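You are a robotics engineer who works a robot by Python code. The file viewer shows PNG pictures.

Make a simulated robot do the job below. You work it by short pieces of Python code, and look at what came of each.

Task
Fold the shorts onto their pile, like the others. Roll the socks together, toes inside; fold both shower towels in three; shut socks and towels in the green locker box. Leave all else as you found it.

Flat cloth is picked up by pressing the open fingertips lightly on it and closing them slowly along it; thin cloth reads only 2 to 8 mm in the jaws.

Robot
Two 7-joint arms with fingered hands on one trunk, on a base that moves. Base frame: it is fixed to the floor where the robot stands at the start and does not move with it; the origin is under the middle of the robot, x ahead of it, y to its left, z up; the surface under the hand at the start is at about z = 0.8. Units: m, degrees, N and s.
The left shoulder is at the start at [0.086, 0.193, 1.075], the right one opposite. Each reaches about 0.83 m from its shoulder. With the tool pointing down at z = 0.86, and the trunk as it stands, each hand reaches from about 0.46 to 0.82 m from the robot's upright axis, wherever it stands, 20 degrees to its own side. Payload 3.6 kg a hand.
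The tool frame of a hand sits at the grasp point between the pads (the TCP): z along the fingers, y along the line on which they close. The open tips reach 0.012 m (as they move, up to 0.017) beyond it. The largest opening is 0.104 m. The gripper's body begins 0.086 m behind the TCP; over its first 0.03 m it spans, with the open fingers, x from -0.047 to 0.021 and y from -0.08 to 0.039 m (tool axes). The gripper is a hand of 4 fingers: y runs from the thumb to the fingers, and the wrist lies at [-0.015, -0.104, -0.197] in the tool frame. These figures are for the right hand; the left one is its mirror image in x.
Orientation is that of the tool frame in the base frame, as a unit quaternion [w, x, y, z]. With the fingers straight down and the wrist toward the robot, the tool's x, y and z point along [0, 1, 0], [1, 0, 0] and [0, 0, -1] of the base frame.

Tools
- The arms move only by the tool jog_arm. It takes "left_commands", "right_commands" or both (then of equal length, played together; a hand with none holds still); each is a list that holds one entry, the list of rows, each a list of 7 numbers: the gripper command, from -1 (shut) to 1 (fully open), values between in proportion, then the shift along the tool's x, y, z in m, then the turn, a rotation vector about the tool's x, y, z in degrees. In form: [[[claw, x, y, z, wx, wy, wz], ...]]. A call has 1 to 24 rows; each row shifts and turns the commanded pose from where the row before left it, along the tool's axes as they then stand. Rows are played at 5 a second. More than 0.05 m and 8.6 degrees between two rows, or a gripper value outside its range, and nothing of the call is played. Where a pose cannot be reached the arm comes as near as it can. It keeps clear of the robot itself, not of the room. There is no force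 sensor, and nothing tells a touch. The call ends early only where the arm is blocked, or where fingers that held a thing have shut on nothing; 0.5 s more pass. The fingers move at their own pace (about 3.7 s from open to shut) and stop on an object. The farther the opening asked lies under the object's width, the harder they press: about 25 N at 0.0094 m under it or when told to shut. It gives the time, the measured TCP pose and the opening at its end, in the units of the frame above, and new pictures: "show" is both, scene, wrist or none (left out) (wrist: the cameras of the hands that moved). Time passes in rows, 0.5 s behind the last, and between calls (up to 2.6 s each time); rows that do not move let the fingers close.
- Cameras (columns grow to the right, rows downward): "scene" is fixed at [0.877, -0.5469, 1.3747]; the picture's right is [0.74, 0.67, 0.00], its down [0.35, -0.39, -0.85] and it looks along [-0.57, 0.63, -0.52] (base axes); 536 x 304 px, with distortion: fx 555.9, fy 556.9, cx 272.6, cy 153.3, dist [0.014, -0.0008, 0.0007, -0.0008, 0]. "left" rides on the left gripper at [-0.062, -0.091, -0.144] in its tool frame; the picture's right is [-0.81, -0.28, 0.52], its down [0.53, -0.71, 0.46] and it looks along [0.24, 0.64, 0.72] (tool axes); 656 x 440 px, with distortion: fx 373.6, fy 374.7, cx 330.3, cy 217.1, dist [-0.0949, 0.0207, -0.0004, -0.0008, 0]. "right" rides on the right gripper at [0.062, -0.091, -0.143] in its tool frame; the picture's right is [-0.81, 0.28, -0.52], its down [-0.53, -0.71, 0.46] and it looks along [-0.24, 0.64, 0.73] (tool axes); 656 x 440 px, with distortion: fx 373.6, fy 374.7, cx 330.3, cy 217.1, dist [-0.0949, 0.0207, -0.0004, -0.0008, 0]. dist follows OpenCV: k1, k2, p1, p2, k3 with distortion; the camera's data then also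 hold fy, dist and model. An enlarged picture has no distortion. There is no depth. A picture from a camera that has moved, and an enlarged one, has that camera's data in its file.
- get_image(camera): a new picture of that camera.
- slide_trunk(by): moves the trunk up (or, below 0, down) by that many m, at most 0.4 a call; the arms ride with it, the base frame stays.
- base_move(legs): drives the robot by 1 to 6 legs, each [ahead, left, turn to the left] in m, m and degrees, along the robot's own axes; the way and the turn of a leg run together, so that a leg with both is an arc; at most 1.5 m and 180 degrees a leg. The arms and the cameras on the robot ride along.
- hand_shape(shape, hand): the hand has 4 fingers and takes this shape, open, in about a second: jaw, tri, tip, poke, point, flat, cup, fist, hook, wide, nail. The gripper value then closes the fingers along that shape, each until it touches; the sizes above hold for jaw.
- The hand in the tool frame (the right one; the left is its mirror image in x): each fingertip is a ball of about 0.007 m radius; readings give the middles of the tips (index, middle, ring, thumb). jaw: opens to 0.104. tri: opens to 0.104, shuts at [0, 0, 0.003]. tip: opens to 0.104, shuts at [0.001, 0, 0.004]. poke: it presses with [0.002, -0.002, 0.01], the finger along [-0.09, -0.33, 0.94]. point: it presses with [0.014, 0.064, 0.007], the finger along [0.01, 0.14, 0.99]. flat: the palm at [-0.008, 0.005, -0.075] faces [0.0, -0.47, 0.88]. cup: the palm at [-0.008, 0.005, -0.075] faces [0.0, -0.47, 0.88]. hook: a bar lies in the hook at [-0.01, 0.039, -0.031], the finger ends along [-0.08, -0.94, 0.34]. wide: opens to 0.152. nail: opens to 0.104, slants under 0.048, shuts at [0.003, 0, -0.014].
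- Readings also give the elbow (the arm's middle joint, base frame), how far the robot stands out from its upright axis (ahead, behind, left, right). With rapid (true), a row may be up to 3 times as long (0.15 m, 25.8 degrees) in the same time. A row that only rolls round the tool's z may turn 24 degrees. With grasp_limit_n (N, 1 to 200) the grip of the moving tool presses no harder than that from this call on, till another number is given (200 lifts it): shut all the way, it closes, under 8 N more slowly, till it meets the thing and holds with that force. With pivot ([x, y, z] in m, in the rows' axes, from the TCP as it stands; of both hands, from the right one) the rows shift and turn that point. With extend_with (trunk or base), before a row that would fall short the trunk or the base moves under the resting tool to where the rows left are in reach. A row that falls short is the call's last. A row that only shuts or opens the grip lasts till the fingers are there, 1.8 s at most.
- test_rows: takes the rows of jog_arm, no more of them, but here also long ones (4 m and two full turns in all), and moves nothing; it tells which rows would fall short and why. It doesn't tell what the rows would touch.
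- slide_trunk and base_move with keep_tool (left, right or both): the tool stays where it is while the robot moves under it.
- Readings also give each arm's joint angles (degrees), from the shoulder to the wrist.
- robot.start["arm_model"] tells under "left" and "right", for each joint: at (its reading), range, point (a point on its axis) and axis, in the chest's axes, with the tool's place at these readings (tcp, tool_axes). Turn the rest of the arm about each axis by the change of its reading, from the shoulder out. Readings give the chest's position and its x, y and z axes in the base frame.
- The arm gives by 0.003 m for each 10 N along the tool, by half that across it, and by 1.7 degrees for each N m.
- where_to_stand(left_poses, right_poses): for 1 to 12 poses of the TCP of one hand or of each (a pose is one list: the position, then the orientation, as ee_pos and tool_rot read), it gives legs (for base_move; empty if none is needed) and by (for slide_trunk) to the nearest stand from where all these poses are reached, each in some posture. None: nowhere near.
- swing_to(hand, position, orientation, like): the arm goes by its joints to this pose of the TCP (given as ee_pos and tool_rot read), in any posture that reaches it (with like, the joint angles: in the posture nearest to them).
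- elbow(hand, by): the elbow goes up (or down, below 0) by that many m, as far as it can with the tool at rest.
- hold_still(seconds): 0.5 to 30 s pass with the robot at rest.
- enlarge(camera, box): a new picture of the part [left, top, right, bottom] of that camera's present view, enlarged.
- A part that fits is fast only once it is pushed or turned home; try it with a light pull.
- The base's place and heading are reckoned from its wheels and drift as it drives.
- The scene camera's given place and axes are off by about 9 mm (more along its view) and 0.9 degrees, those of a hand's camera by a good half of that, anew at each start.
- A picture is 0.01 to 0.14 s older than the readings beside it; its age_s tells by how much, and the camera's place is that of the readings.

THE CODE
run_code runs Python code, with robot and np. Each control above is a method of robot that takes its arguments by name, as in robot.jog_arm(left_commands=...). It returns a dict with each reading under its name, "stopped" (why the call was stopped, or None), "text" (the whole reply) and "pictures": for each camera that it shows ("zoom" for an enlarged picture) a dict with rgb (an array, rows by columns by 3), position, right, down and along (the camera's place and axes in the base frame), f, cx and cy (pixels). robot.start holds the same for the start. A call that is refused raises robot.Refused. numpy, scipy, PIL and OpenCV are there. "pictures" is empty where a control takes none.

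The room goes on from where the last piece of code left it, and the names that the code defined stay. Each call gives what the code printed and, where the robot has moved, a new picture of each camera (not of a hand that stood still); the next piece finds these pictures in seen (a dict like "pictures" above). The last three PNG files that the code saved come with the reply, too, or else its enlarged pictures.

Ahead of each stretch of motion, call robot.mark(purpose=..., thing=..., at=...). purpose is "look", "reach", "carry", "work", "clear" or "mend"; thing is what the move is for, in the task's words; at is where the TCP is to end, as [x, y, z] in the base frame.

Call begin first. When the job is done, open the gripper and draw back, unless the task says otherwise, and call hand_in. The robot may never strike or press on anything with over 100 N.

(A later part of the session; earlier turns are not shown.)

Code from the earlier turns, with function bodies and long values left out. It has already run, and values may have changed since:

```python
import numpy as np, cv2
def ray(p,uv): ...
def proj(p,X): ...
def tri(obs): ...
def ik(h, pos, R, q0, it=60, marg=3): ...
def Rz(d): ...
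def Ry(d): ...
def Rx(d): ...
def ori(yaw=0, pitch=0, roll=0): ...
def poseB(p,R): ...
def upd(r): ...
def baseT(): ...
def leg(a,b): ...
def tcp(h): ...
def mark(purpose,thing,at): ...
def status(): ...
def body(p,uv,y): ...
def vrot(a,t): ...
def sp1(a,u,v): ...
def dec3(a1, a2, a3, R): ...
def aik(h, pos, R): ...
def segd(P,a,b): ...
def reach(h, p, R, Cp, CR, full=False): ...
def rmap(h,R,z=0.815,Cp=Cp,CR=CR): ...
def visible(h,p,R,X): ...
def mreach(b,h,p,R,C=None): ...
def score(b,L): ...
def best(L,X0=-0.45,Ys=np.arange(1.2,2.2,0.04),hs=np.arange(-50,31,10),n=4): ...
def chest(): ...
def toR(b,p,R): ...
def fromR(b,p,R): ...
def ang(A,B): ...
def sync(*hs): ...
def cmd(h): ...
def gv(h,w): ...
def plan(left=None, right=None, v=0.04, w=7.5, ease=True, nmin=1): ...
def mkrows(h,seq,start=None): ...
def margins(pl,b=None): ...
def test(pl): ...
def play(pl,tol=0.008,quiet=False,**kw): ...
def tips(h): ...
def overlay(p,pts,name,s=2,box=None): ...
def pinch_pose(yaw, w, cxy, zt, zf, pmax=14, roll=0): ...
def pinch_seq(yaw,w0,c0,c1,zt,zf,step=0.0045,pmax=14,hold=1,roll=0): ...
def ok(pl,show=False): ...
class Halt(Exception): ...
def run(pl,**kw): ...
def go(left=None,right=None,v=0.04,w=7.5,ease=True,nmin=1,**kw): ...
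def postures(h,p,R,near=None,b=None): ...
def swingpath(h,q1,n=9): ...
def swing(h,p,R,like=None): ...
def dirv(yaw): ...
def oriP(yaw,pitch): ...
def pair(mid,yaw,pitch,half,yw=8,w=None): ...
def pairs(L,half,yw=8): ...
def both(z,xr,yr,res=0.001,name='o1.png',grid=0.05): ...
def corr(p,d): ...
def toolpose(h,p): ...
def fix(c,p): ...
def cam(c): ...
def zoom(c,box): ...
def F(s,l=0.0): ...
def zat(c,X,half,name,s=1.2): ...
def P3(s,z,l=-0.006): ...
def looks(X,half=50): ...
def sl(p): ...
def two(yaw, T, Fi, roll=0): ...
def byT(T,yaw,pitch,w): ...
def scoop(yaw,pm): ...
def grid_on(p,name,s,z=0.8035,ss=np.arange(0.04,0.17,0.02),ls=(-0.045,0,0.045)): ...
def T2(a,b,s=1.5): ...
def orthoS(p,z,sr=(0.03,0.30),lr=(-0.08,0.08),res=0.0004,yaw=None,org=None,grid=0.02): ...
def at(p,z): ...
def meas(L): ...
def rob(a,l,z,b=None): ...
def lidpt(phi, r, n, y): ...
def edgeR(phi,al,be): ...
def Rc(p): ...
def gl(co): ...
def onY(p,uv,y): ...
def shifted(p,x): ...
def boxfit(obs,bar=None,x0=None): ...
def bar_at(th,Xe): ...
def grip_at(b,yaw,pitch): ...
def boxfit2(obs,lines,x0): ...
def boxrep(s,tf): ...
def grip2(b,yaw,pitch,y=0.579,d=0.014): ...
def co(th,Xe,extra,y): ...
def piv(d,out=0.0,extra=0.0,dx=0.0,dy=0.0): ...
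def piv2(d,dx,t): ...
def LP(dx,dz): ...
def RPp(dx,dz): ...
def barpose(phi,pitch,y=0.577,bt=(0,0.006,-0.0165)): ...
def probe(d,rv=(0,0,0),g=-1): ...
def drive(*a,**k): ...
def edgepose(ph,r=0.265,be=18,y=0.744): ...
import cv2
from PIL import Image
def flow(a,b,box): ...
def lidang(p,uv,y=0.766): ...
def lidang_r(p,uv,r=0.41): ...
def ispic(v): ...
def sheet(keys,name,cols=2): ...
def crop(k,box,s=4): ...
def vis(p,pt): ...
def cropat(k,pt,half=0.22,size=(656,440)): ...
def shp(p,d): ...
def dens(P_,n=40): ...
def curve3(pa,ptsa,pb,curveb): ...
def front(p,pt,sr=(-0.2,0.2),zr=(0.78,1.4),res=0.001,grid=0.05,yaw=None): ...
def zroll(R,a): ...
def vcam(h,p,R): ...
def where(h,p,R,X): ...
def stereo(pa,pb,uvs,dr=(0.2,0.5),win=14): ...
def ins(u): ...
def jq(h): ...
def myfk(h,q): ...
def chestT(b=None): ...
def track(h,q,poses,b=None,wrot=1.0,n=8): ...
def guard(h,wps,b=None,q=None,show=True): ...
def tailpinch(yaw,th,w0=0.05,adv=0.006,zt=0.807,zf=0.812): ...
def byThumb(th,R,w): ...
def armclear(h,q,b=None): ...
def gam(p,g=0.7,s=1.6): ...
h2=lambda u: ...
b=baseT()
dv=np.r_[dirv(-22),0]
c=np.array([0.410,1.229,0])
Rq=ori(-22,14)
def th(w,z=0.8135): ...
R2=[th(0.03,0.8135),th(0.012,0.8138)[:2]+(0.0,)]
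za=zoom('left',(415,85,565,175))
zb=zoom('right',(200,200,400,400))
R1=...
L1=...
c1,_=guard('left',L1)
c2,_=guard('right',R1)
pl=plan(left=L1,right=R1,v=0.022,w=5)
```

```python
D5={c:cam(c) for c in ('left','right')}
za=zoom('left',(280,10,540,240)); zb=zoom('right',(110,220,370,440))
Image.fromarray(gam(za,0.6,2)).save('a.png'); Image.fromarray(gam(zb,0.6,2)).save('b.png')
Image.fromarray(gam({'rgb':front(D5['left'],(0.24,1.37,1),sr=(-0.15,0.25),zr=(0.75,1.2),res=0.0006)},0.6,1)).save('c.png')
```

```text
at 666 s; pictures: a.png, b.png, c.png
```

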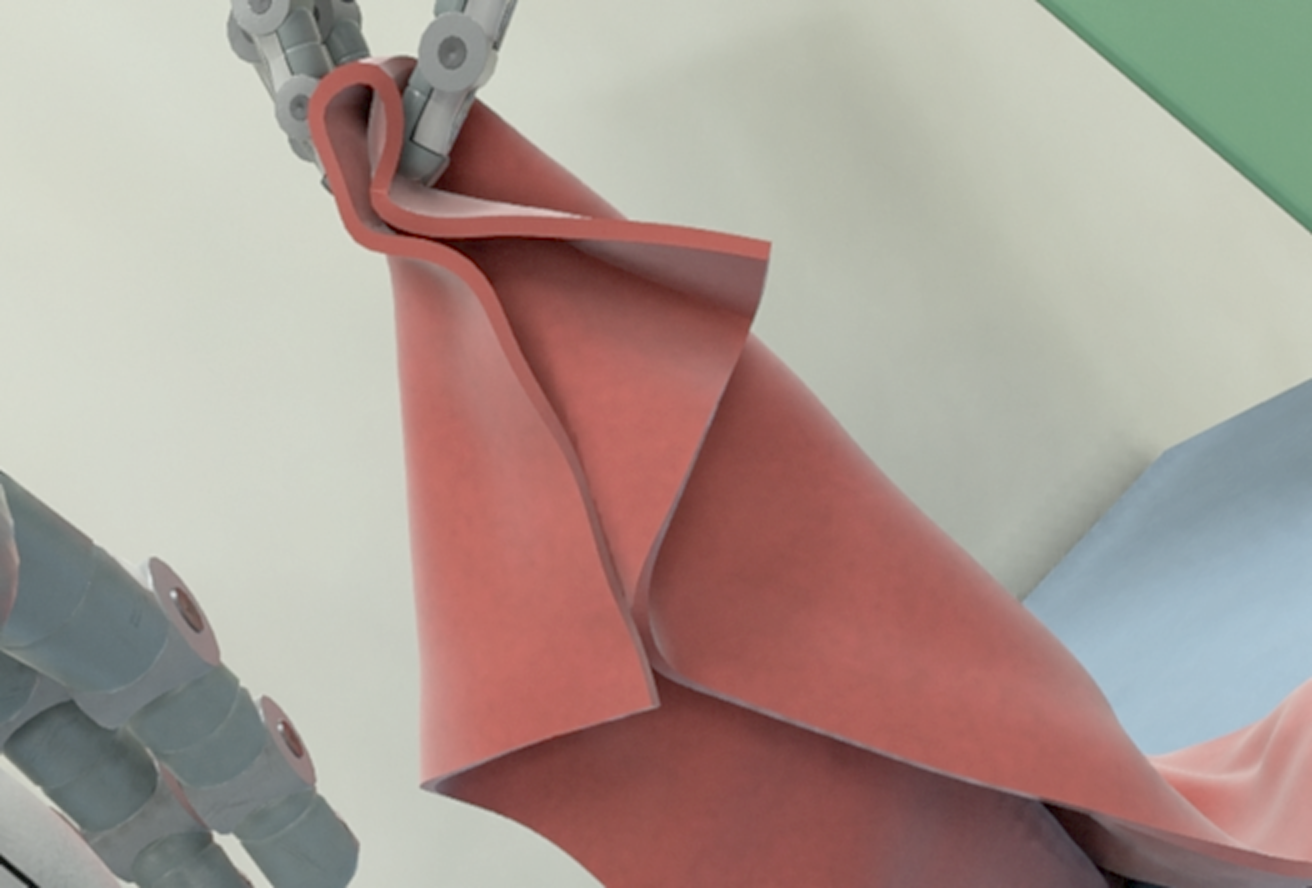

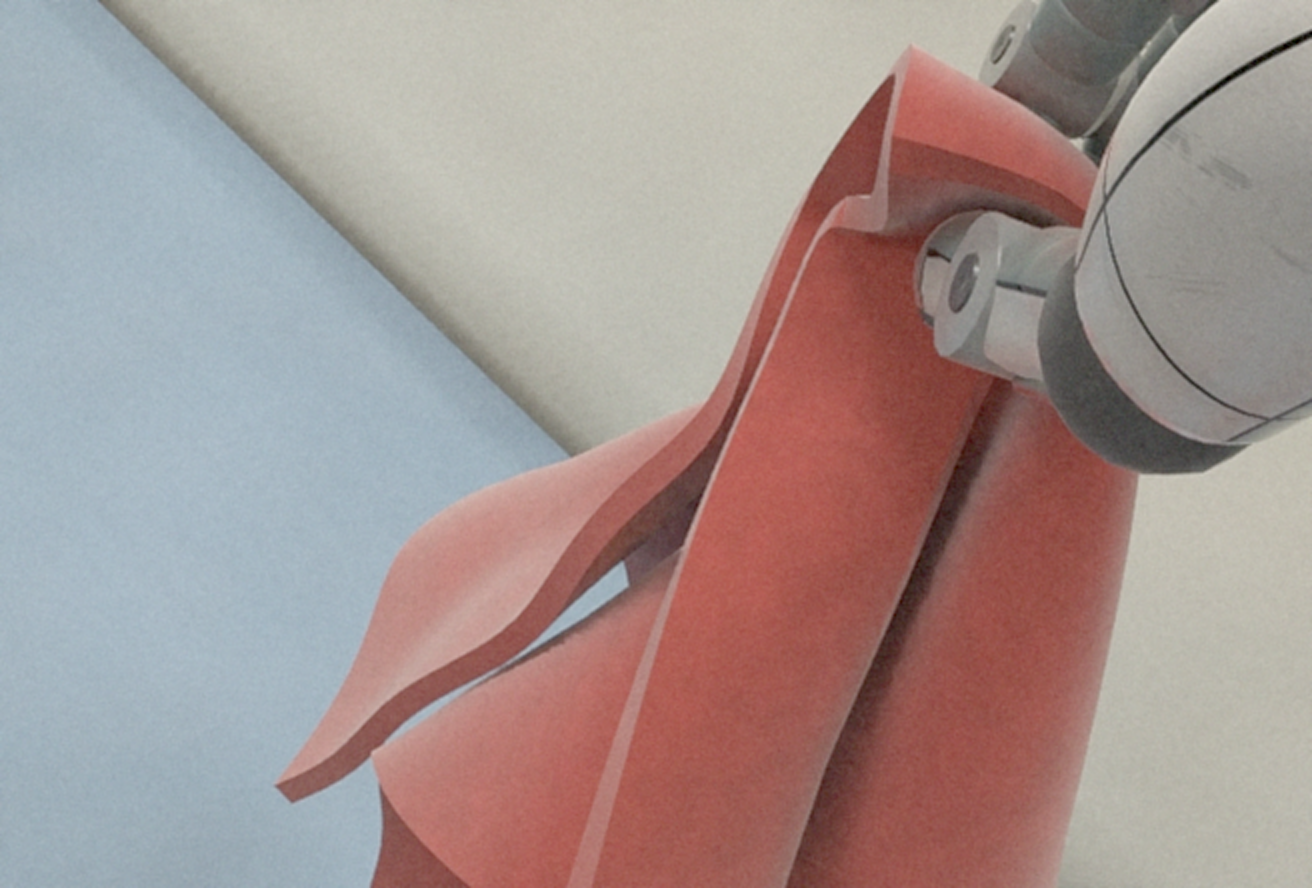

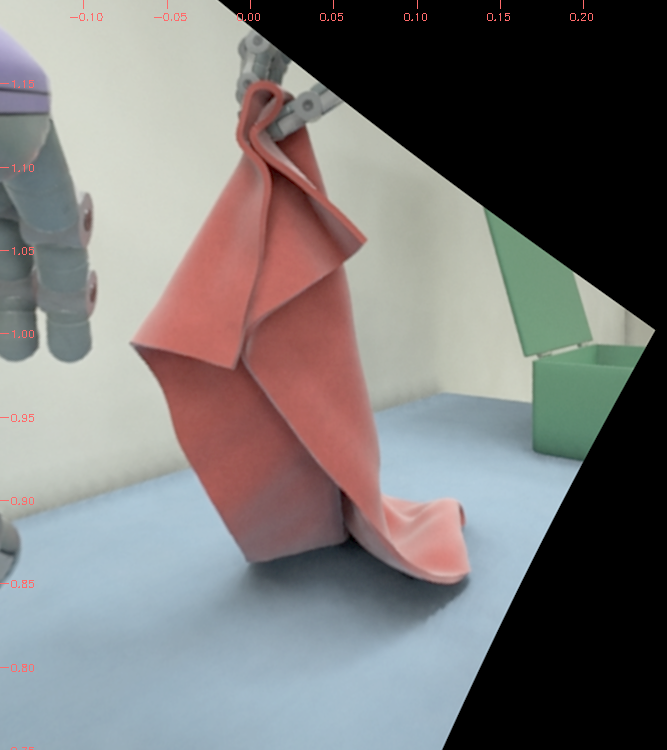

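```python
for nm,ua,ub in [('R4',(657,705),(285,792)),('lower fold',(420,785),(400,555)),('other lobe',(648,640),(373,755)),('loop top',(365,65),(910,47))]:
    print(nm,tri([(za,h2(ua)),(zb,h2(ub))]))
print('short edge'); E=curve3(za,[h2(u) for u in [(640,640),(615,570),(590,500),(570,450),(520,360),(480,280)]],zb,[h2(u) for u in [(285,792),(345,760),(400,710),(510,650),(570,570),(620,520),(700,440),(745,370),(780,260)]])
print('lower edge'); E=curve3(za,[h2(u) for u in [(620,715),(560,732),(500,755),(440,778)]],zb,[h2(u) for u in [(277,785),(320,730),(360,660),(380,600),(400,555),(440,515)]])
print('R1 ray',[np.round(np.array(za['position'])+d*np.array(ray(za,h2((770,250)))[1] if isinstance(ray(za,(0,0)),tuple) else ray(za,h2((770,250)))),3) for d in (0.28,0.31,0.34)])
```

```text
R4 (array([0.2384, 1.3861, 0.9797]), [0.00022703799444660368, 0.0002270379944464833])
lower fold (array([0.2888, 1.4135, 0.9881]), [0.009327819450065226, 0.00932781945006527])
other lobe (array([0.2389, 1.3776, 0.9947]), [0.0014997636406559585, 0.001499763640655885])
loop top (array([0.2208, 1.3698, 1.1456]), [0.0029887374982874595, 0.002988737498286982])
short edge
(320.0, 320.0) [0.2369 1.3805 0.9952] 0.0001 [174. 378.]
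(307.5, 285.0) [0.2336 1.3775 1.0127] 0.0002 [200. 355.]
(295.0, 250.0) [0.2337 1.371  1.0302] 0.0002 [244. 331.]
(285.0, 225.0) [0.232  1.3691 1.043 ] 0.0002 [267. 309.]
(260.0, 180.0) [0.2311 1.3671 1.0678] 0.0002 [315. 255.]
(240.0, 140.0) [0.2296 1.3651 1.0891] 0.0001 [359. 206.]
lower edge
(310.0, 357.5) [0.2473 1.3899 0.9824] 0.0001 [160. 365.]
(280.0, 366.0) [0.2613 1.3965 0.9864] 0.0001 [183. 322.]
(250.0, 377.5) [0.2756 1.4052 0.9896] 0.0001 [199. 279.]
(220.0, 389.0) [0.2925 1.41   0.9905] 0.0029 [220. 258.]
R1 ray [array([0.147, 1.394, 1.047]), array([0.162, 1.368, 1.05 ]), array([0.177, 1.342, 1.053])]
at 666 s; pictures: none, as the robot has not moved
```

```python
b=baseT(); G0=tcp('right')[0]
Pflap=np.array([0.256,1.391,0.998])
def Rzy(zb_,el,tilt=0):
    z=np.r_[np.cos(np.radians(el))*dirv(zb_),np.sin(np.radians(el))]; y=np.r_[dirv(zb_+90),0]
    R=np.column_stack([np.cross(y,z),y,z]); return R@Rz(tilt)
print(np.round(Rzy(0,0,30),2))
for G in [(0.22,1.38,1.27),(0.22,1.44,1.27),(0.22,1.44,1.35)]:
    for yw in (-15,-30,-45):
        D_=yw-25; P_=np.array(G)+Rz(D_)@(Pflap-G0)
        mr=[round(mreach(b,'right',np.array(G),ori(yw,p))) for p in (40,55)]
        ml=[[round(mreach(b,'left',P_,Rzy(27+D_+dz,el,t))) for (el,t) in ((15,25),(30,25),(30,45))] for dz in (0,-20)]
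        print(G,yw,mr,np.round(P_,2),ml)
```

```text
[[ 0.    0.    1.  ]
 [ 0.5   0.87  0.  ]
 [-0.87  0.5   0.  ]]
(0.22, 1.38, 1.27) -15 [13, 18] [0.26 1.4  1.14] [[19, 11, 7], [20, 22, 16]]
(0.22, 1.38, 1.27) -30 [8, 14] [0.26 1.39 1.14] [[20, 20, 14], [25, 31, 26]]
(0.22, 1.38, 1.27) -45 [5, 8] [0.26 1.38 1.14] [[22, 27, 22], [36, 36, 31]]
(0.22, 1.44, 1.27) -15 [14, 16] [0.26 1.46 1.14] [[23, 11, 6], [19, 25, 18]]
(0.22, 1.44, 1.27) -30 [8, 10] [0.26 1.45 1.14] [[19, 21, 15], [26, 35, 28]]
(0.22, 1.44, 1.27) -45 [4, 6] [0.26 1.44 1.14] [[24, 30, 24], [39, 44, 39]]
(0.22, 1.44, 1.35) -15 [15, 17] [0.26 1.46 1.22] [[27, 14, 13], [30, 25, 17]]
(0.22, 1.44, 1.35) -30 [8, 12] [0.26 1.45 1.22] [[29, 23, 15], [33, 31, 28]]
(0.22, 1.44, 1.35) -45 [-99, -99] [0.26 1.44 1.22] [[30, 29, 23], [37, 43, 40]]
at 666 s; pictures: none, as the robot has not moved
```

```python
G=np.array([0.22,1.39,1.34]); yw=-18; D_=yw-25; P_=G+Rz(D_)@(Pflap-G0); print(P_)
R1=[(np.array([0.23,1.37,1.24]),ori(3,45),0.0),(G,ori(yw,55),0.0)]
guard('right',R1)
for zb_,el,t in [(-36,25,25),(-40,25,35),(-45,25,35),(-45,30,50)]:
    Rg=Rzy(zb_,el,t)
    L1=[(np.array([0.15,1.55,1.08]),zroll(ori(-48,65),-15),0.05),(P_-0.12*Rg[:,2]+[0,0.03,0],Rzy(zb_-5,el-15,t+15),0.05),(P_-0.05*Rg[:,2],Rg,0.045),(P_,Rg,0.04)]
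    print(zb_,el,t); guard('left',L1)
```

```text
[0.2597 1.4095 1.208 ]
right clear [0.298, 0.298] margin [28, 13] last q [ 152.   16.  -73.   82.   18. -102.   63.] [-0.039  1.193  1.231]
-36 25 25
left clear [0.138, 0.023, 0.054, 0.081] margin [33, 11, 0, 0] last q [ 75. -23.   1.  87. -14.  -5.  63.] [-0.148  1.502  0.884]
-40 25 35
left clear [0.138, 0.026, 0.061, 0.089] margin [33, 23, 0, 0] last q [ 77. -23.  -7.  81.  31.   3.  24.] [-0.141  1.499  0.892]
-45 25 35
left clear [0.138, 0.041, 0.064, 0.097] margin [33, 31, 2, 0] last q [ 79. -23. -10.  81.  42.   2.  23.] [-0.138  1.498  0.898]
-45 30 50
left clear [0.138, 0.033, 0.073, 0.104] margin [33, 20, 0, 0] last q [  81.  -23.    1.   70.  151.  -24. -103.] [-0.129  1.505  0.906]
at 666 s; pictures: none, as the robot has not moved
```

```python
R1=[(np.array([0.23,1.37,1.26]),ori(12,48),0.0),(np.array([0.22,1.39,1.40]),ori(-5,62),0.0)]
L1=[(np.array([0.15,1.56,1.11]),ori(-46,52),0.05),(np.array([0.14,1.57,1.23]),ori(-42,58),0.05)]
c1,_=guard('left',L1); c2,_=guard('right',R1)
print(where('left',L1[-1][0],L1[-1][1],[0.24,1.42,1.25]))
pl=plan(left=L1,right=R1,v=0.022,w=5)
if min(c1,c2)>0.1 and ok(pl,True):
    mark('carry','red shower towel',(-0.02,1.27,1.40)); run(pl)
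    drive((-0.66,1.37,0)); status()
```

```text
left clear [0.182, 0.231] margin [40, 42] last q [107.  45. -32. 102.  90. -42.  -3.] [-0.188  1.831  1.037]
right clear [0.298, 0.298] margin [33, 18] last q [152.  21. -67.  84.  20. -86.  57.] [-0.044  1.162  1.233]
[415. 211.]
left 14 rows, margins [43, 42, 41, 41, 40, 40, 40, 40, 40, 40, 40, 41, 41, 42]
right 14 rows, margins [38, 38, 38, 39, 38, 37, 35, 33, 30, 29, 28, 26, 25, 26]
left at [0.1392 1.5695 1.2299] err [-0.8 -0.5 -0.1] mm 0.3 deg, width 0.0499
right at [0.2204 1.3897 1.4001] err [ 0.4 -0.3  0.1] mm 0.1 deg, width 0.0101
legs [[-0.232, 0.011, -9.7]] base [-0.6581  1.3733  0.2   ]
t 671.3 base [-0.6581  1.3733  0.2   ] chest [-0.5905  1.3725  1.0867] trunk [-0.305, 0.231]
left [-0.0678  1.4633  1.2293] z [ 0.5291 -0.6641 -0.5282] y [ 0.3262 -0.4155  0.8491] w 0.0499 q [107.7, 45.0, -31.8, 101.8, 90.2, -42.3, -3.2] elb [-0.3462  1.7757  1.034 ]
right [-0.0171  1.2731  1.3995] z [ 0.8554 -0.2186 -0.4696] y [ 0.455  -0.1162  0.8829] w 0.0101 q [153.1, 21.3, -67.5, 83.7, 20.1, -85.9, 57.2] elb [-0.3168  1.0925  1.232 ]
at 671 s; pictures: scene, right, left
```

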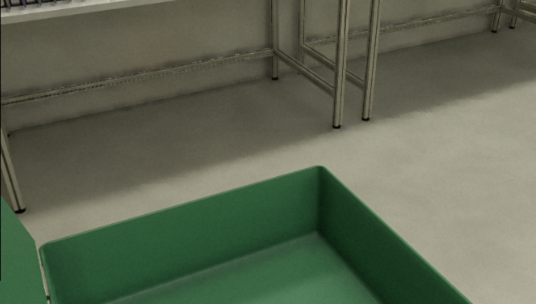

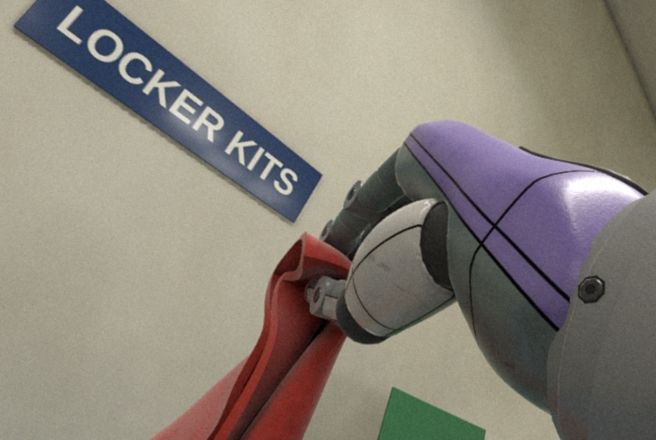

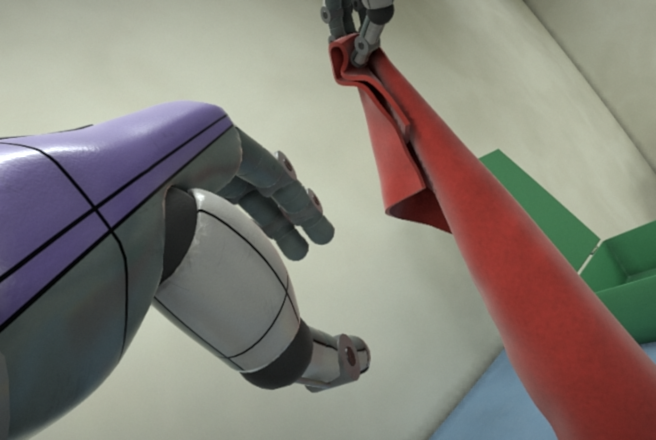

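```python
D6={c:cam(c) for c in ('left','right')}
za=zoom('left',(300,0,600,300)); zb=zoom('right',(110,220,370,440))
Image.fromarray(gam(za,0.6,1.6)).save('a.png'); Image.fromarray(gam(zb,0.6,1.3)).save('b.png')
G0=tcp('right')[0]
Image.fromarray(gam({'rgb':front(D6['left'],G0,sr=(-0.2,0.2),zr=(0.78,1.45),res=0.0008)},0.6,1)).save('c.png')
```

```text
at 674 s; pictures: a.png, b.png, c.png
```

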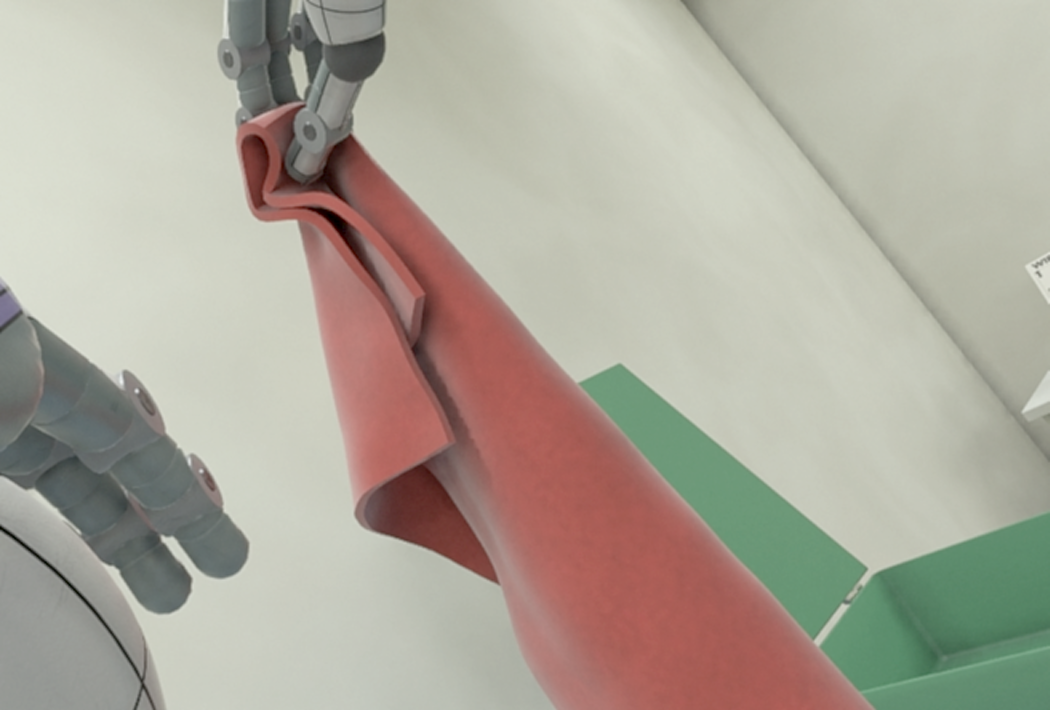

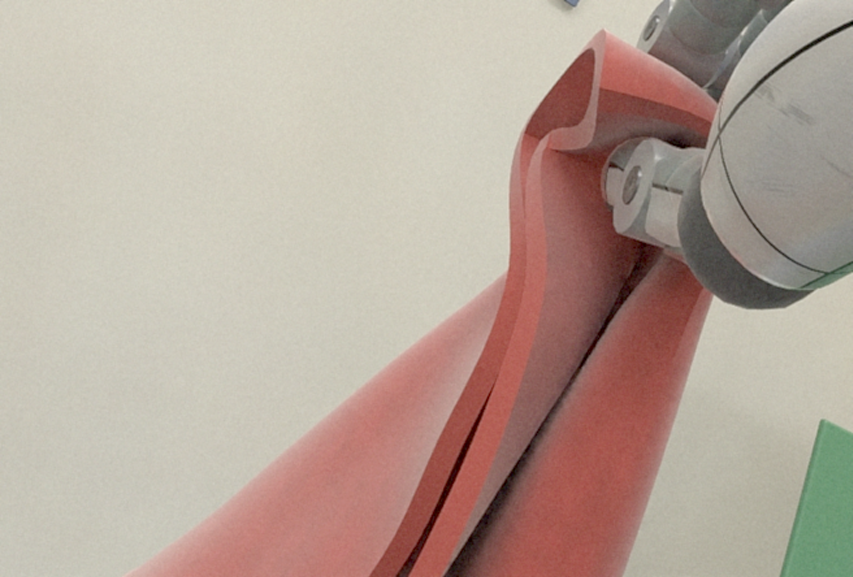

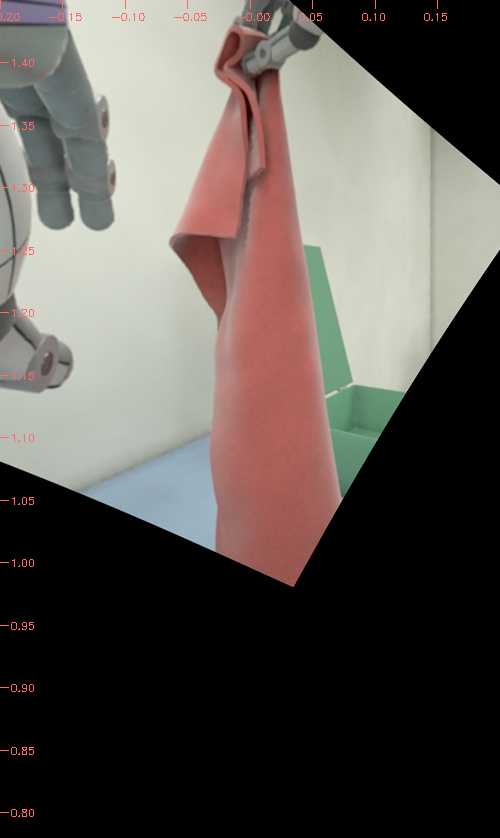

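```python
A6z=zoom('left',(360,140,480,260))
Fg=G0+np.array([0.02,0.025,-0.135])
Rg=Rzy(-32,18,35); pg=Fg-0.10*Rg[:,2]+[0,0.015,-0.01]
print(pg,where('left',pg,Rg,Fg))
L1=[(pg,Rg,0.05)]
c1,q1=guard('left',L1)
for zb_,el,t in [(-25,30,25),(-25,45,25),(-35,40,35)]:
    Rg2=Rzy(zb_,el,t); guard('left',[(Fg-0.04*Rg2[:,2],Rg2),(Fg,Rg2)],q=q1)
pl=plan(left=L1,v=0.025,w=6.5); print(ok(pl,True))
```

```text
[-0.0777  1.3635  1.2236] [431. 337.]
left clear [0.193] margin [0] last q [ 63. -23. -17. 117. -43. -26.  77.] [-0.413  1.436  0.84 ]
left clear [0.176, 0.182] margin [0, 0] last q [ 89. -23. -27.  78. -91. -46. 152.] [-0.329  1.432  0.933]
left clear [0.139, 0.176] margin [0, 0] last q [ 89. -23. -15.  64.  48.  46.  10.] [-0.326  1.437  0.934]
left clear [0.143, 0.159] margin [0, 0] last q [ 82. -23.  -1.  76.  17.  24.  26.] [-0.34   1.443  0.907]
left 13 rows, margins [40, 35, 32, 29, 26, 24, 22, 21, 21, 22, 23, 25, 26]
True
at 677 s; pictures: scene, 1157_zoom.png
```

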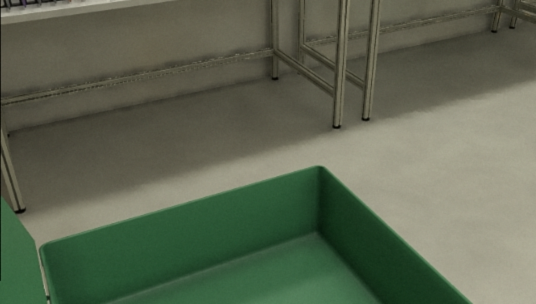

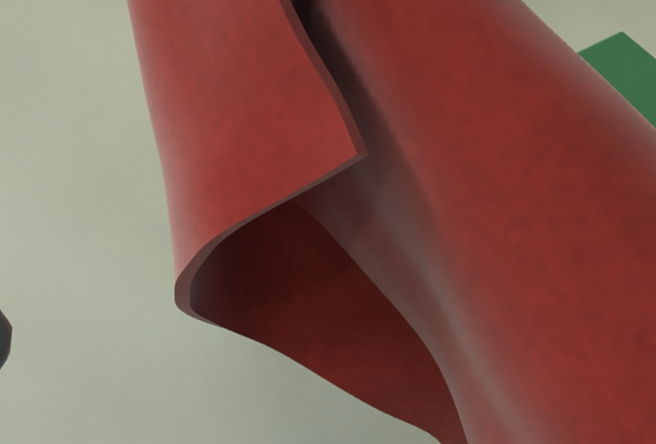

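```python
A6z=zoom('left',(360,140,480,260))
mark('reach','red shower towel',Fg); run(pl); status()
```

```text
left at [-0.0785  1.3635  1.2237] err [-0.7 -0.1  0.1] mm 0.1 deg, width 0.0499
t 683.7 base [-0.6583  1.3734  0.2   ] chest [-0.591   1.3725  1.0862] trunk [-0.305, 0.231]
left [-0.0785  1.3635  1.2237] z [ 0.8055 -0.5048  0.3104] y [0.2842 0.7887 0.5452] w 0.0499 q [65.2, -23.7, -20.8, 117.1, -49.2, -30.8, 88.7] elb [-0.4057  1.4305  0.848 ]
right [-0.0177  1.273   1.3996] z [ 0.8554 -0.2186 -0.4696] y [ 0.455  -0.1162  0.8829] w 0.0101 q [153.2, 21.3, -67.5, 83.6, 20.2, -85.9, 57.1] elb [-0.3168  1.0925  1.231 ]
at 684 s; pictures: scene, left, 1160_zoom.png
```

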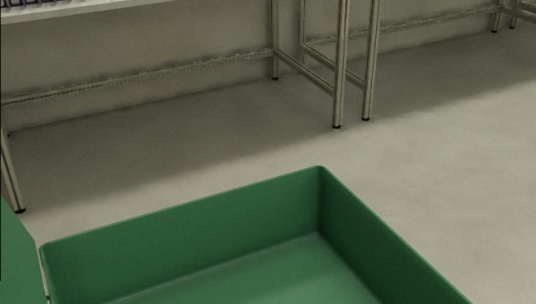

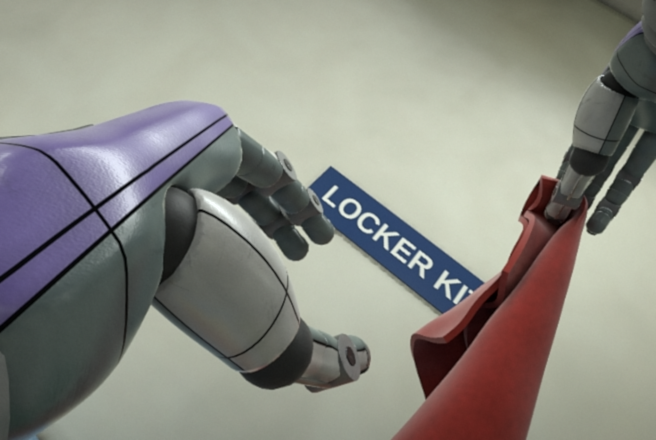

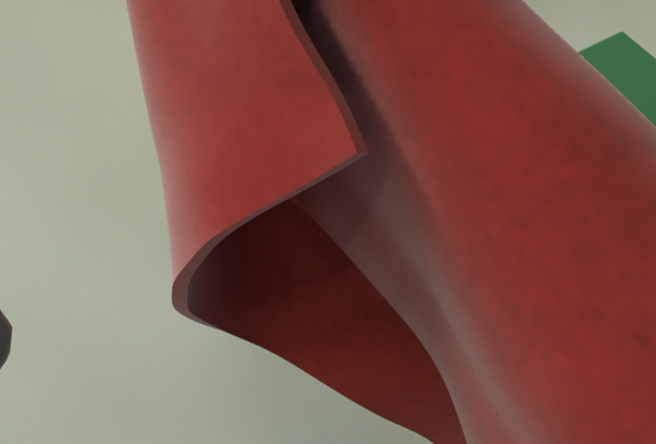

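```python
A7=cam('left'); u=np.array(proj(A7,Fg)).ravel(); print(u)
A7z=zoom('left',(int(u[0]-100),int(min(u[1]-100,240)),int(u[0]+100),int(min(u[1]+100,440))))
Image.fromarray(np.hstack([gam(A6z,0.6,1),gam(A7z,0.6,1)])).save('a.png')
```

```text
[427.0895 335.0565]
at 684 s; pictures: a.png
```

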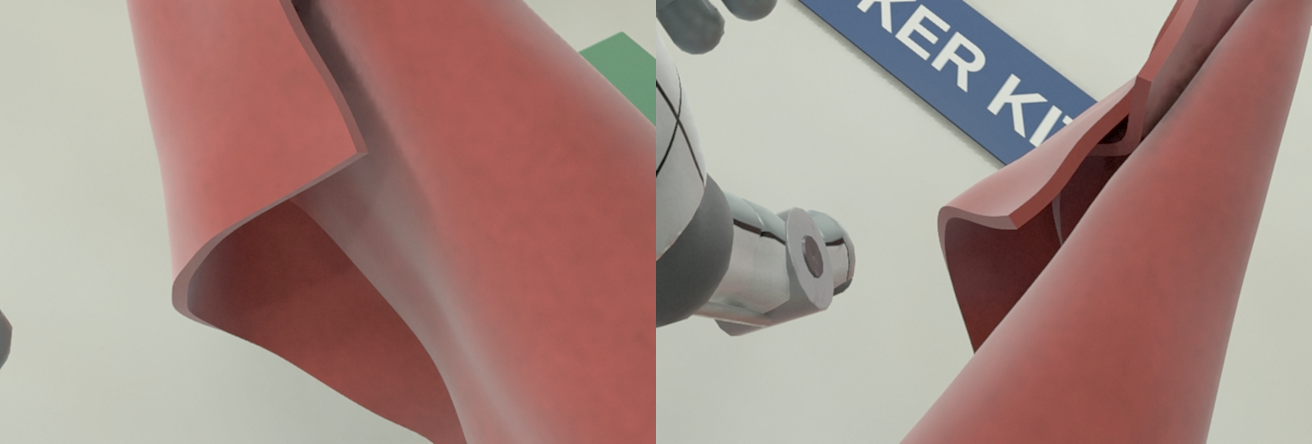

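```python
print('R4',tri([(A6z,(362,154)),(A7z,(357,222))]))
print('lower'); E=curve3(A6z,[(330,170),(290,193),(240,222),(200,255),(180,285)],A7z,[(357,222),(330,220),(310,215),(295,212),(286,220),(285,235)])
print('short'); E=curve3(A6z,[(352,125),(335,85),(305,35),(290,0)],A7z,[(357,222),(385,198),(415,160),(445,125),(470,102),(483,85)])
A6b=stereo(A7z,A6z,[(440,270),(400,340),(480,200),(470,330)],(0.2,0.36),24)
for u in [(400,255),(440,195),(320,355),(250,435)]:
    o,d=ray(A7z,u) if isinstance(ray(A7z,u),tuple) else (A7z['position'],ray(A7z,u))
    print(u,[np.round(o+d*(x-o[0])/d[0],3) for x in (-0.02,0.01)])
print(tcp('right')[0])
```

```text
R4 (array([-0.0224,  1.2926,  1.2601]), [0.0008736851884770889, 0.0008736851884773749])
lower
(330, 170) [-0.014   1.2954  1.2605] 0.0 [337. 221.]
(290, 193) [-0.0022  1.298   1.2616] 0.0 [319. 217.]
(240, 222) [0.0129 1.302  1.2629] 0.0 [297. 212.]
(200, 255) [0.0333 1.2996 1.2628] 0.0 [286. 226.]
(180, 285) [0.0481 1.2963 1.2621] 0.0022 [285. 235.]
short
(352, 125) [-0.0232  1.2911  1.2665] 0.0001 [372. 209.]
(335, 85) [-0.0243  1.2896  1.2765] 0.0 [395. 185.]
(305, 35) [-0.0243  1.2884  1.2908] 0.0001 [423. 151.]
(290, 0) [-0.0255  1.2876  1.2997] 0.0002 [441. 130.]
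(440, 270) 0.52 [-0.0263  1.2686  1.2641]
(400, 340) 0.55 [-0.0516  1.2764  1.2347]
(480, 200) 0.71 [-0.0256  1.2686  1.2889]
(470, 330) 0.22 [-0.0262  1.2547  1.2562]
(400, 255) [array([-0.02 ,  1.277,  1.262]), array([0.01 , 1.269, 1.273])]
(440, 195) [array([-0.02 ,  1.277,  1.285]), array([0.01 , 1.269, 1.299])]
(320, 355) [array([-0.02 ,  1.281,  1.226]), array([0.01 , 1.274, 1.232])]
(250, 435) [array([-0.02 ,  1.285,  1.199]), array([0.01 , 1.278, 1.201])]
[-0.0177  1.273   1.3996]
at 684 s; pictures: none, as the robot has not moved
```

```python
Rg=Rzy(-38,42,20); print(np.round(Rg,2))
T0=byThumb((-0.022,1.308,1.218),Rg,0.04); T1=byThumb((-0.003,1.289,1.243),Rg,0.036); T2=byThumb((0.0,1.2855,1.274),Rg,0.036)
guard('left',[T0,T1,T2])
print(ok(plan(left=[T0,T1,T2],v=0.015,w=5),True))
pl=plan(left=[T0,T1],v=0.015,w=5)
if ok(pl): run(pl)
status()
```

```text
[[ 0.71  0.4   0.59]
 [-0.12  0.88 -0.46]
 [-0.7   0.25  0.67]]
left clear [0.16, 0.165, 0.175] margin [0, 0, 0] last q [ 92. -17. -29.  76. -91. -42. 172.] [-0.312  1.462  0.939]
left 12 rows, margins [29, 28, 21, 15, 13, 15, 18, 19, 20, 22, 22, 22]
TEST: left hand would fall short: row 7, 8 (row 7: joint 7 at its end (1 is at the shoulder); short by 0.008 m and 3.0 degrees; another posture of the arm reaches the last pose; with extend_with the robot looks for a place from which the rows are in reach)
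left fingertips at the last pose, as now bent (base frame): [[1.25, -0.475, 1.293], [1.244, -0.486, 1.282], [1.24, -0.496, 1.268], [1.203, -0.434, 1.272]]
False
left 10 rows, margins [29, 28, 21, 15, 13, 15, 18, 19, 20, 21]
TEST: left hand would fall short: row 7, 8 (row 7: joint 7 at its end (1 is at the shoulder); short by 0.007 m and 3.0 degrees; another posture of the arm reaches the last pose; with extend_with the robot looks for a place from which the rows are in reach)
left fingertips at the last pose, as now bent (base frame): [[1.254, -0.473, 1.262], [1.248, -0.484, 1.251], [1.245, -0.494, 1.237], [1.208, -0.433, 1.241]]
t 683.7 base [-0.6583  1.3734  0.2   ] chest [-0.591   1.3725  1.0862] trunk [-0.305, 0.231]
left [-0.0785  1.3635  1.2237] z [ 0.8055 -0.5048  0.3104] y [0.2842 0.7887 0.5452] w 0.0499 q [65.2, -23.7, -20.8, 117.1, -49.2, -30.8, 88.7] elb [-0.4057  1.4305  0.848 ]
right [-0.0177  1.273   1.3996] z [ 0.8554 -0.2186 -0.4696] y [ 0.455  -0.1162  0.8829] w 0.0101 q [153.2, 21.3, -67.5, 83.6, 20.2, -85.9, 57.1] elb [-0.3168  1.0925  1.231 ]
at 684 s; pictures: scene
```

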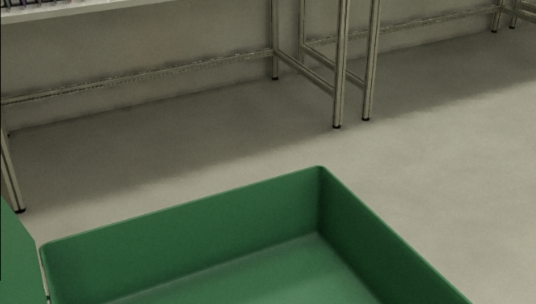

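```python
A8z=zoom('left',(250,200,450,400)); im=gam(A8z,0.6,1.5)
for X,c in (((-0.0224,1.2926,1.2601),(0,255,0)),((0.0129,1.302,1.2629),(0,0,255)),((0.0,1.2855,1.274),(255,255,0))):
    u=np.array(proj(A8z,np.array(X))).ravel()*1.5; cv2.circle(im,(int(u[0]),int(u[1])),5,c,2)
Image.fromarray(im).save('a.png'); print(tips('left'))
```

```text
[[-0.0692  1.385   1.2469]
 [-0.06    1.3903  1.2344]
 [-0.0539  1.3985  1.2204]
 [-0.0855  1.3358  1.2068]]
at 684 s; pictures: a.png
```

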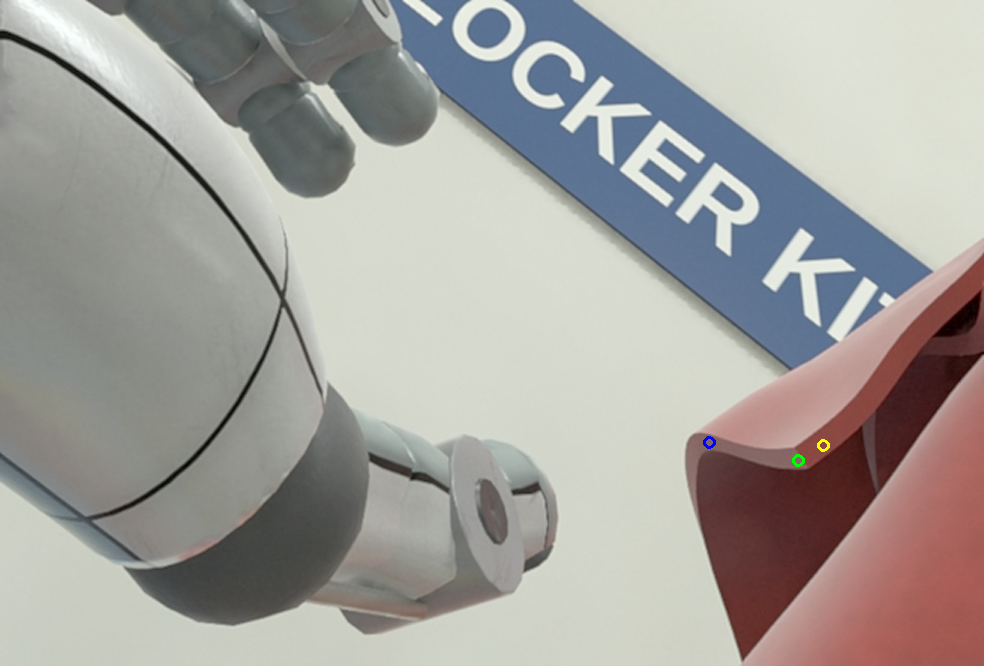

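```python
p0,R0_=tcp('left')
rg=np.array(robot.start['arm_model']['left']['range'])
for zb_,el,t in [(-38,42,20),(-38,42,35),(-32,42,25),(-38,50,25),(-30,50,25)]:
    Rg=Rzy(zb_,el,t)
    T0=byThumb((-0.022,1.308,1.218),Rg,0.04); T1=byThumb((-0.003,1.289,1.243),Rg,0.036); T2=byThumb((0.0,1.2855,1.274),Rg,0.036)
    for mid in [None,(p0+[0.005,0.0,-0.01],Rzy(zb_+5,el+3,t+10)),(p0+[0.02,0.01,-0.01],Rzy(zb_+10,el+5,t+15))]:
        W=([] if mid is None else [mid])+[T0[:2],T1[:2],T2[:2]]
        o=track('left',jq('left'),W,n=10); print((zb_,el,t),mid is not None,[x[0][4:].tolist() for x in o],o[-1][0][:4])
```

```text
(-38, 42, 20) False [[-100.0, -36.0, 172.0], [-93.0, -43.0, 172.0], [-90.0, -43.0, 172.0]] [ 92. -16. -30.  76.]
(-38, 42, 20) True [[-110.0, -42.0, 172.0], [-92.0, -43.0, 172.0], [-91.0, -45.0, 172.0], [-89.0, -43.0, 172.0]] [ 92. -16. -31.  76.]
(-38, 42, 20) True [[-113.0, -53.0, 172.0], [-89.0, -45.0, 172.0], [-90.0, -46.0, 172.0], [-89.0, -44.0, 172.0]] [ 93. -15. -31.  76.]
(-38, 42, 35) False [[-106.0, -45.0, 172.0], [-95.0, -54.0, 172.0], [-91.0, -54.0, 172.0]] [ 99.  -7. -44.  72.]
(-38, 42, 35) True [[-117.0, -49.0, 172.0], [-96.0, -53.0, 172.0], [-92.0, -56.0, 172.0], [-90.0, -55.0, 172.0]] [100.  -7. -45.  72.]
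(-38, 42, 35) True [[-121.0, -56.0, 172.0], [-94.0, -54.0, 172.0], [-91.0, -57.0, 172.0], [-89.0, -55.0, 172.0]] [100.  -7. -45.  72.]
(-32, 42, 25) False [[-106.0, -44.0, 172.0], [-96.0, -52.0, 172.0], [-92.0, -52.0, 172.0]] [ 95. -14. -36.  72.]
(-32, 42, 25) True [[-116.0, -48.0, 172.0], [-97.0, -50.0, 172.0], [-93.0, -54.0, 172.0], [-91.0, -53.0, 172.0]] [ 96. -13. -38.  72.]
(-32, 42, 25) True [[-121.0, -56.0, 172.0], [-96.0, -52.0, 172.0], [-93.0, -55.0, 172.0], [-90.0, -54.0, 172.0]] [ 96. -13. -38.  72.]
(-38, 50, 25) False [[-98.0, -57.0, 172.0], [-91.0, -63.0, 172.0], [-90.0, -61.0, 172.0]] [101.  -9. -47.  66.]
(-38, 50, 25) True [[-107.0, -64.0, 172.0], [-90.0, -64.0, 172.0], [-90.0, -63.0, 172.0], [-90.0, -61.0, 172.0]] [101.  -9. -47.  66.]
(-38, 50, 25) True [[-110.0, -72.0, 172.0], [-89.0, -65.0, 172.0], [-90.0, -64.0, 172.0], [-90.0, -61.0, 172.0]] [101.  -9. -47.  66.]
(-30, 50, 25) False [[-102.0, -62.0, 172.0], [-92.0, -70.0, 172.0], [-90.0, -68.0, 172.0]] [104. -11. -49.  62.]
(-30, 50, 25) True [[-113.0, -66.0, 172.0], [-91.0, -70.0, 172.0], [-90.0, -71.0, 172.0], [-89.0, -68.0, 172.0]] [104. -11. -50.  62.]
(-30, 50, 25) True [[-117.0, -73.0, 172.0], [-90.0, -71.0, 172.0], [-90.0, -71.0, 172.0], [-89.0, -68.0, 172.0]] [104. -11. -50.  62.]
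at 684 s; pictures: none, as the robot has not moved
```

```python
Rg=Rzy(-38,42,20); T2=byThumb((0.0,1.2855,1.274),Rg,0.036)
for e in postures('left',T2[0],T2[1])[::3]: print(e)
print()
for zb_ in (-30,-38,-46):
  for el in (25,32,38):
    out=[]
    for t in (20,35,50):
        Rg=Rzy(zb_,el,t)
        T0=byThumb((-0.022,1.308,1.218),Rg,0.04); T1=byThumb((-0.003,1.289,1.243),Rg,0.036); T2=byThumb((0.0,1.2855,1.274),Rg,0.036)
        o=track('left',jq('left'),[T0[:2],T1[:2],T2[:2]],n=8); out.append((t,int(max(x[0][6] for x in o)),o[-1][0][[1,4,5]].tolist(),round(float(Rg[:,1]@[-0.24,0.96,0.12]),2)))
    print(zb_,el,out)
```

```text
([129, 6, -91, 76, -39, -84, -160], 11, [0.396, 0.192, 1.102])
([140, 4, -106, 76, -25, -91, -151], 21, [0.388, 0.185, 1.151])
([149, 0, -121, 76, -11, -94, -140], 20, [0.373, 0.165, 1.194])
([158, -7, -135, 76, 4, -95, -128], 12, [0.351, 0.134, 1.228])
([115, 3, -70, 76, -55, -73, -171], 1, [0.395, 0.181, 1.036])
([125, 5, -85, 76, -43, -82, -163], 8, [0.397, 0.192, 1.085])

-30 25 [(20, 137, [-23.0, -70.0, -44.0], 0.81), (35, 138, [-23.0, -83.0, -34.0], 0.81), (50, 143, [-23.0, -101.0, -24.0], 0.76)]
-30 32 [(20, 155, [-23.0, -83.0, -41.0], 0.83), (35, 159, [-23.0, -102.0, -35.0], 0.85), (50, 161, [-18.0, -113.0, -34.0], 0.81)]
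-30 38 [(20, 171, [-23.0, -96.0, -42.0], 0.85), (35, 172, [-21.0, -110.0, -41.0], 0.88), (50, 172, [-17.0, -119.0, -43.0], 0.85)]
-38 25 [(20, 129, [-23.0, -58.0, -35.0], 0.72), (35, 133, [-23.0, -73.0, -25.0], 0.75), (50, 99, [-23.0, -39.0, 2.0], 0.73)]
-38 32 [(20, 151, [-23.0, -75.0, -32.0], 0.75), (35, 162, [-23.0, -99.0, -25.0], 0.79), (50, 168, [-16.0, -111.0, -29.0], 0.79)]
-38 38 [(20, 172, [-23.0, -91.0, -32.0], 0.77), (35, 172, [-14.0, -98.0, -40.0], 0.83), (50, 172, [-7.0, -103.0, -47.0], 0.83)]
-46 25 [(20, 115, [-23.0, -42.0, -29.0], 0.63), (35, 115, [-23.0, -54.0, -16.0], 0.68), (50, 98, [-23.0, -47.0, 1.0], 0.68)]
-46 32 [(20, 142, [-23.0, -62.0, -24.0], 0.65), (35, 119, [-23.0, -45.0, 1.0], 0.72), (50, 86, [-23.0, -8.0, 12.0], 0.74)]
-46 38 [(20, 171, [-23.0, -84.0, -23.0], 0.68), (35, 172, [-8.0, -90.0, -38.0], 0.76), (50, 71, [-23.0, 13.0, 23.0], 0.79)]
at 684 s; pictures: none, as the robot has not moved
```

```python
Rg=Rzy(-34,31,28)
T0=byThumb((-0.028,1.308,1.222),Rg,0.04); T1=byThumb((-0.002,1.287,1.244),Rg,0.036); T2=byThumb((0.001,1.2835,1.273),Rg,0.036)
guard('left',[T0,T1,T2])
if ok(plan(left=[T0,T1,T2],v=0.015,w=5),True):
    pl=plan(left=[T0,T1],v=0.015,w=5); run(pl)
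status()
A8z=zoom('left',(250,200,450,400)); im=gam(A8z,0.6,1.5)
for X,c in (((-0.0224,1.2926,1.2601),(0,255,0)),((0.0129,1.302,1.2629),(0,0,255)),((0.001,1.2835,1.273),(255,255,0))):
    u=np.array(proj(A8z,np.array(X))).ravel()*1.5; cv2.circle(im,(int(u[0]),int(u[1])),5,c,2)
Image.fromarray(im).save('a.png'); print(tips('left'))
```

```text
left clear [0.172, 0.175, 0.179] margin [0, 0, 0] last q [ 88. -23. -21.  82. -88. -33. 150.] [-0.33   1.434  0.93 ]
left 10 rows, margins [29, 30, 24, 20, 16, 16, 17, 17, 16, 16]
left at [0.0033 1.3104 1.2527] err [-0.  -0.2 -0. ] mm 0.3 deg, width 0.0374
t 686.0 base [-0.6584  1.3733  0.2   ] chest [-0.591   1.3725  1.0863] trunk [-0.305, 0.231]
left [0.0033 1.3104 1.2527] z [ 0.7075 -0.4817  0.5171] y [0.2957 0.8664 0.4025] w 0.0374 q [86.3, -16.2, -29.1, 83.7, -84.8, -39.5, 154.8] elb [-0.3257  1.465   0.914 ]
right [-0.0175  1.273   1.3992] z [ 0.8554 -0.2186 -0.4696] y [ 0.455  -0.1162  0.8829] w 0.0101 q [153.2, 21.3, -67.5, 83.6, 20.1, -85.9, 57.2] elb [-0.3168  1.0925  1.231 ]
[[ 0.0103  1.3292  1.2687]
 [ 0.0209  1.3321  1.2572]
 [ 0.0297  1.3362  1.2419]
 [-0.0017  1.2859  1.2439]]
at 686 s; pictures: scene, left, a.png
```

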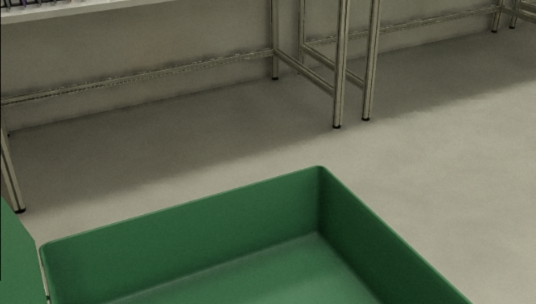

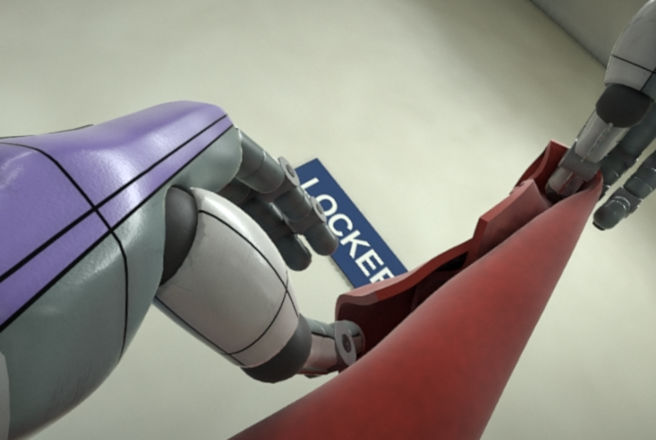

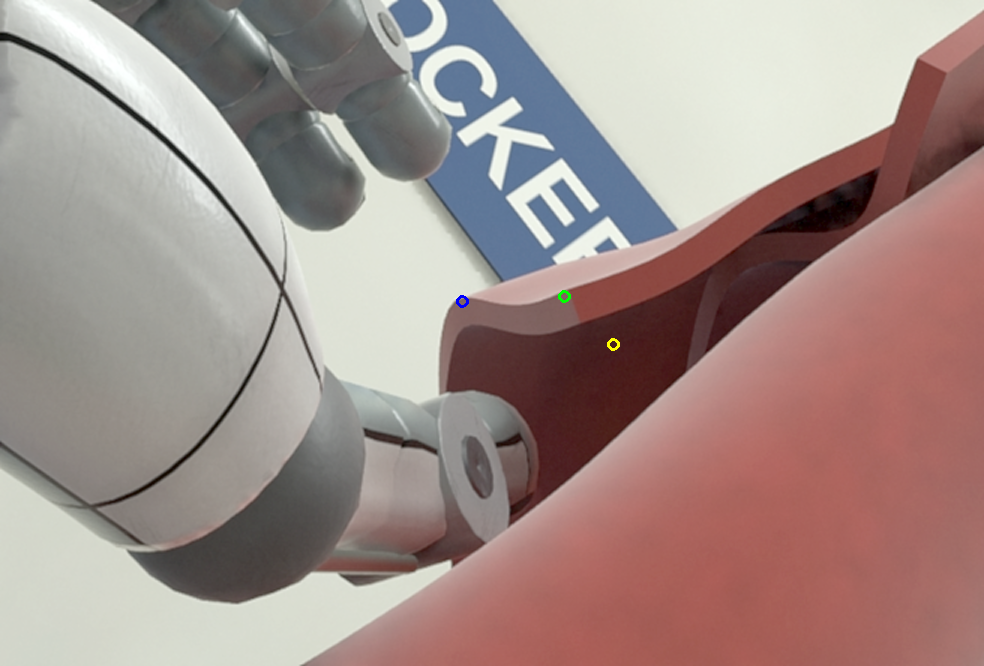

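```python
T2=byThumb((0.0,1.2835,1.274),Rg,0.034); T3=byThumb((-0.001,1.288,1.277),Rg,0.004)[:2]+(0.0,)
pl=plan(left=[T2],v=0.008)
if ok(pl):
    run(pl); pl=plan(left=[T3],v=0.003,nmin=10); run(pl,grasp_limit_n=15)
print(tips('left'))
A9z=zoom('left',(250,200,450,400)); Image.fromarray(gam(A9z,0.6,1.5)).save('a.png')
```

```text
left at [0.0043 1.3062 1.2824] err [-0.8  0.1  0.1] mm 0.3 deg, width 0.0359
left at [-0.001   1.2974  1.2803] err [-0.7 -0.3  1. ] mm 0.3 deg, width 0.0
[[-0.0007  1.2973  1.2873]
 [ 0.0119  1.3004  1.2767]
 [ 0.0172  1.2991  1.259 ]
 [-0.0001  1.2867  1.2774]]
at 693 s; pictures: scene, left, a.png
```

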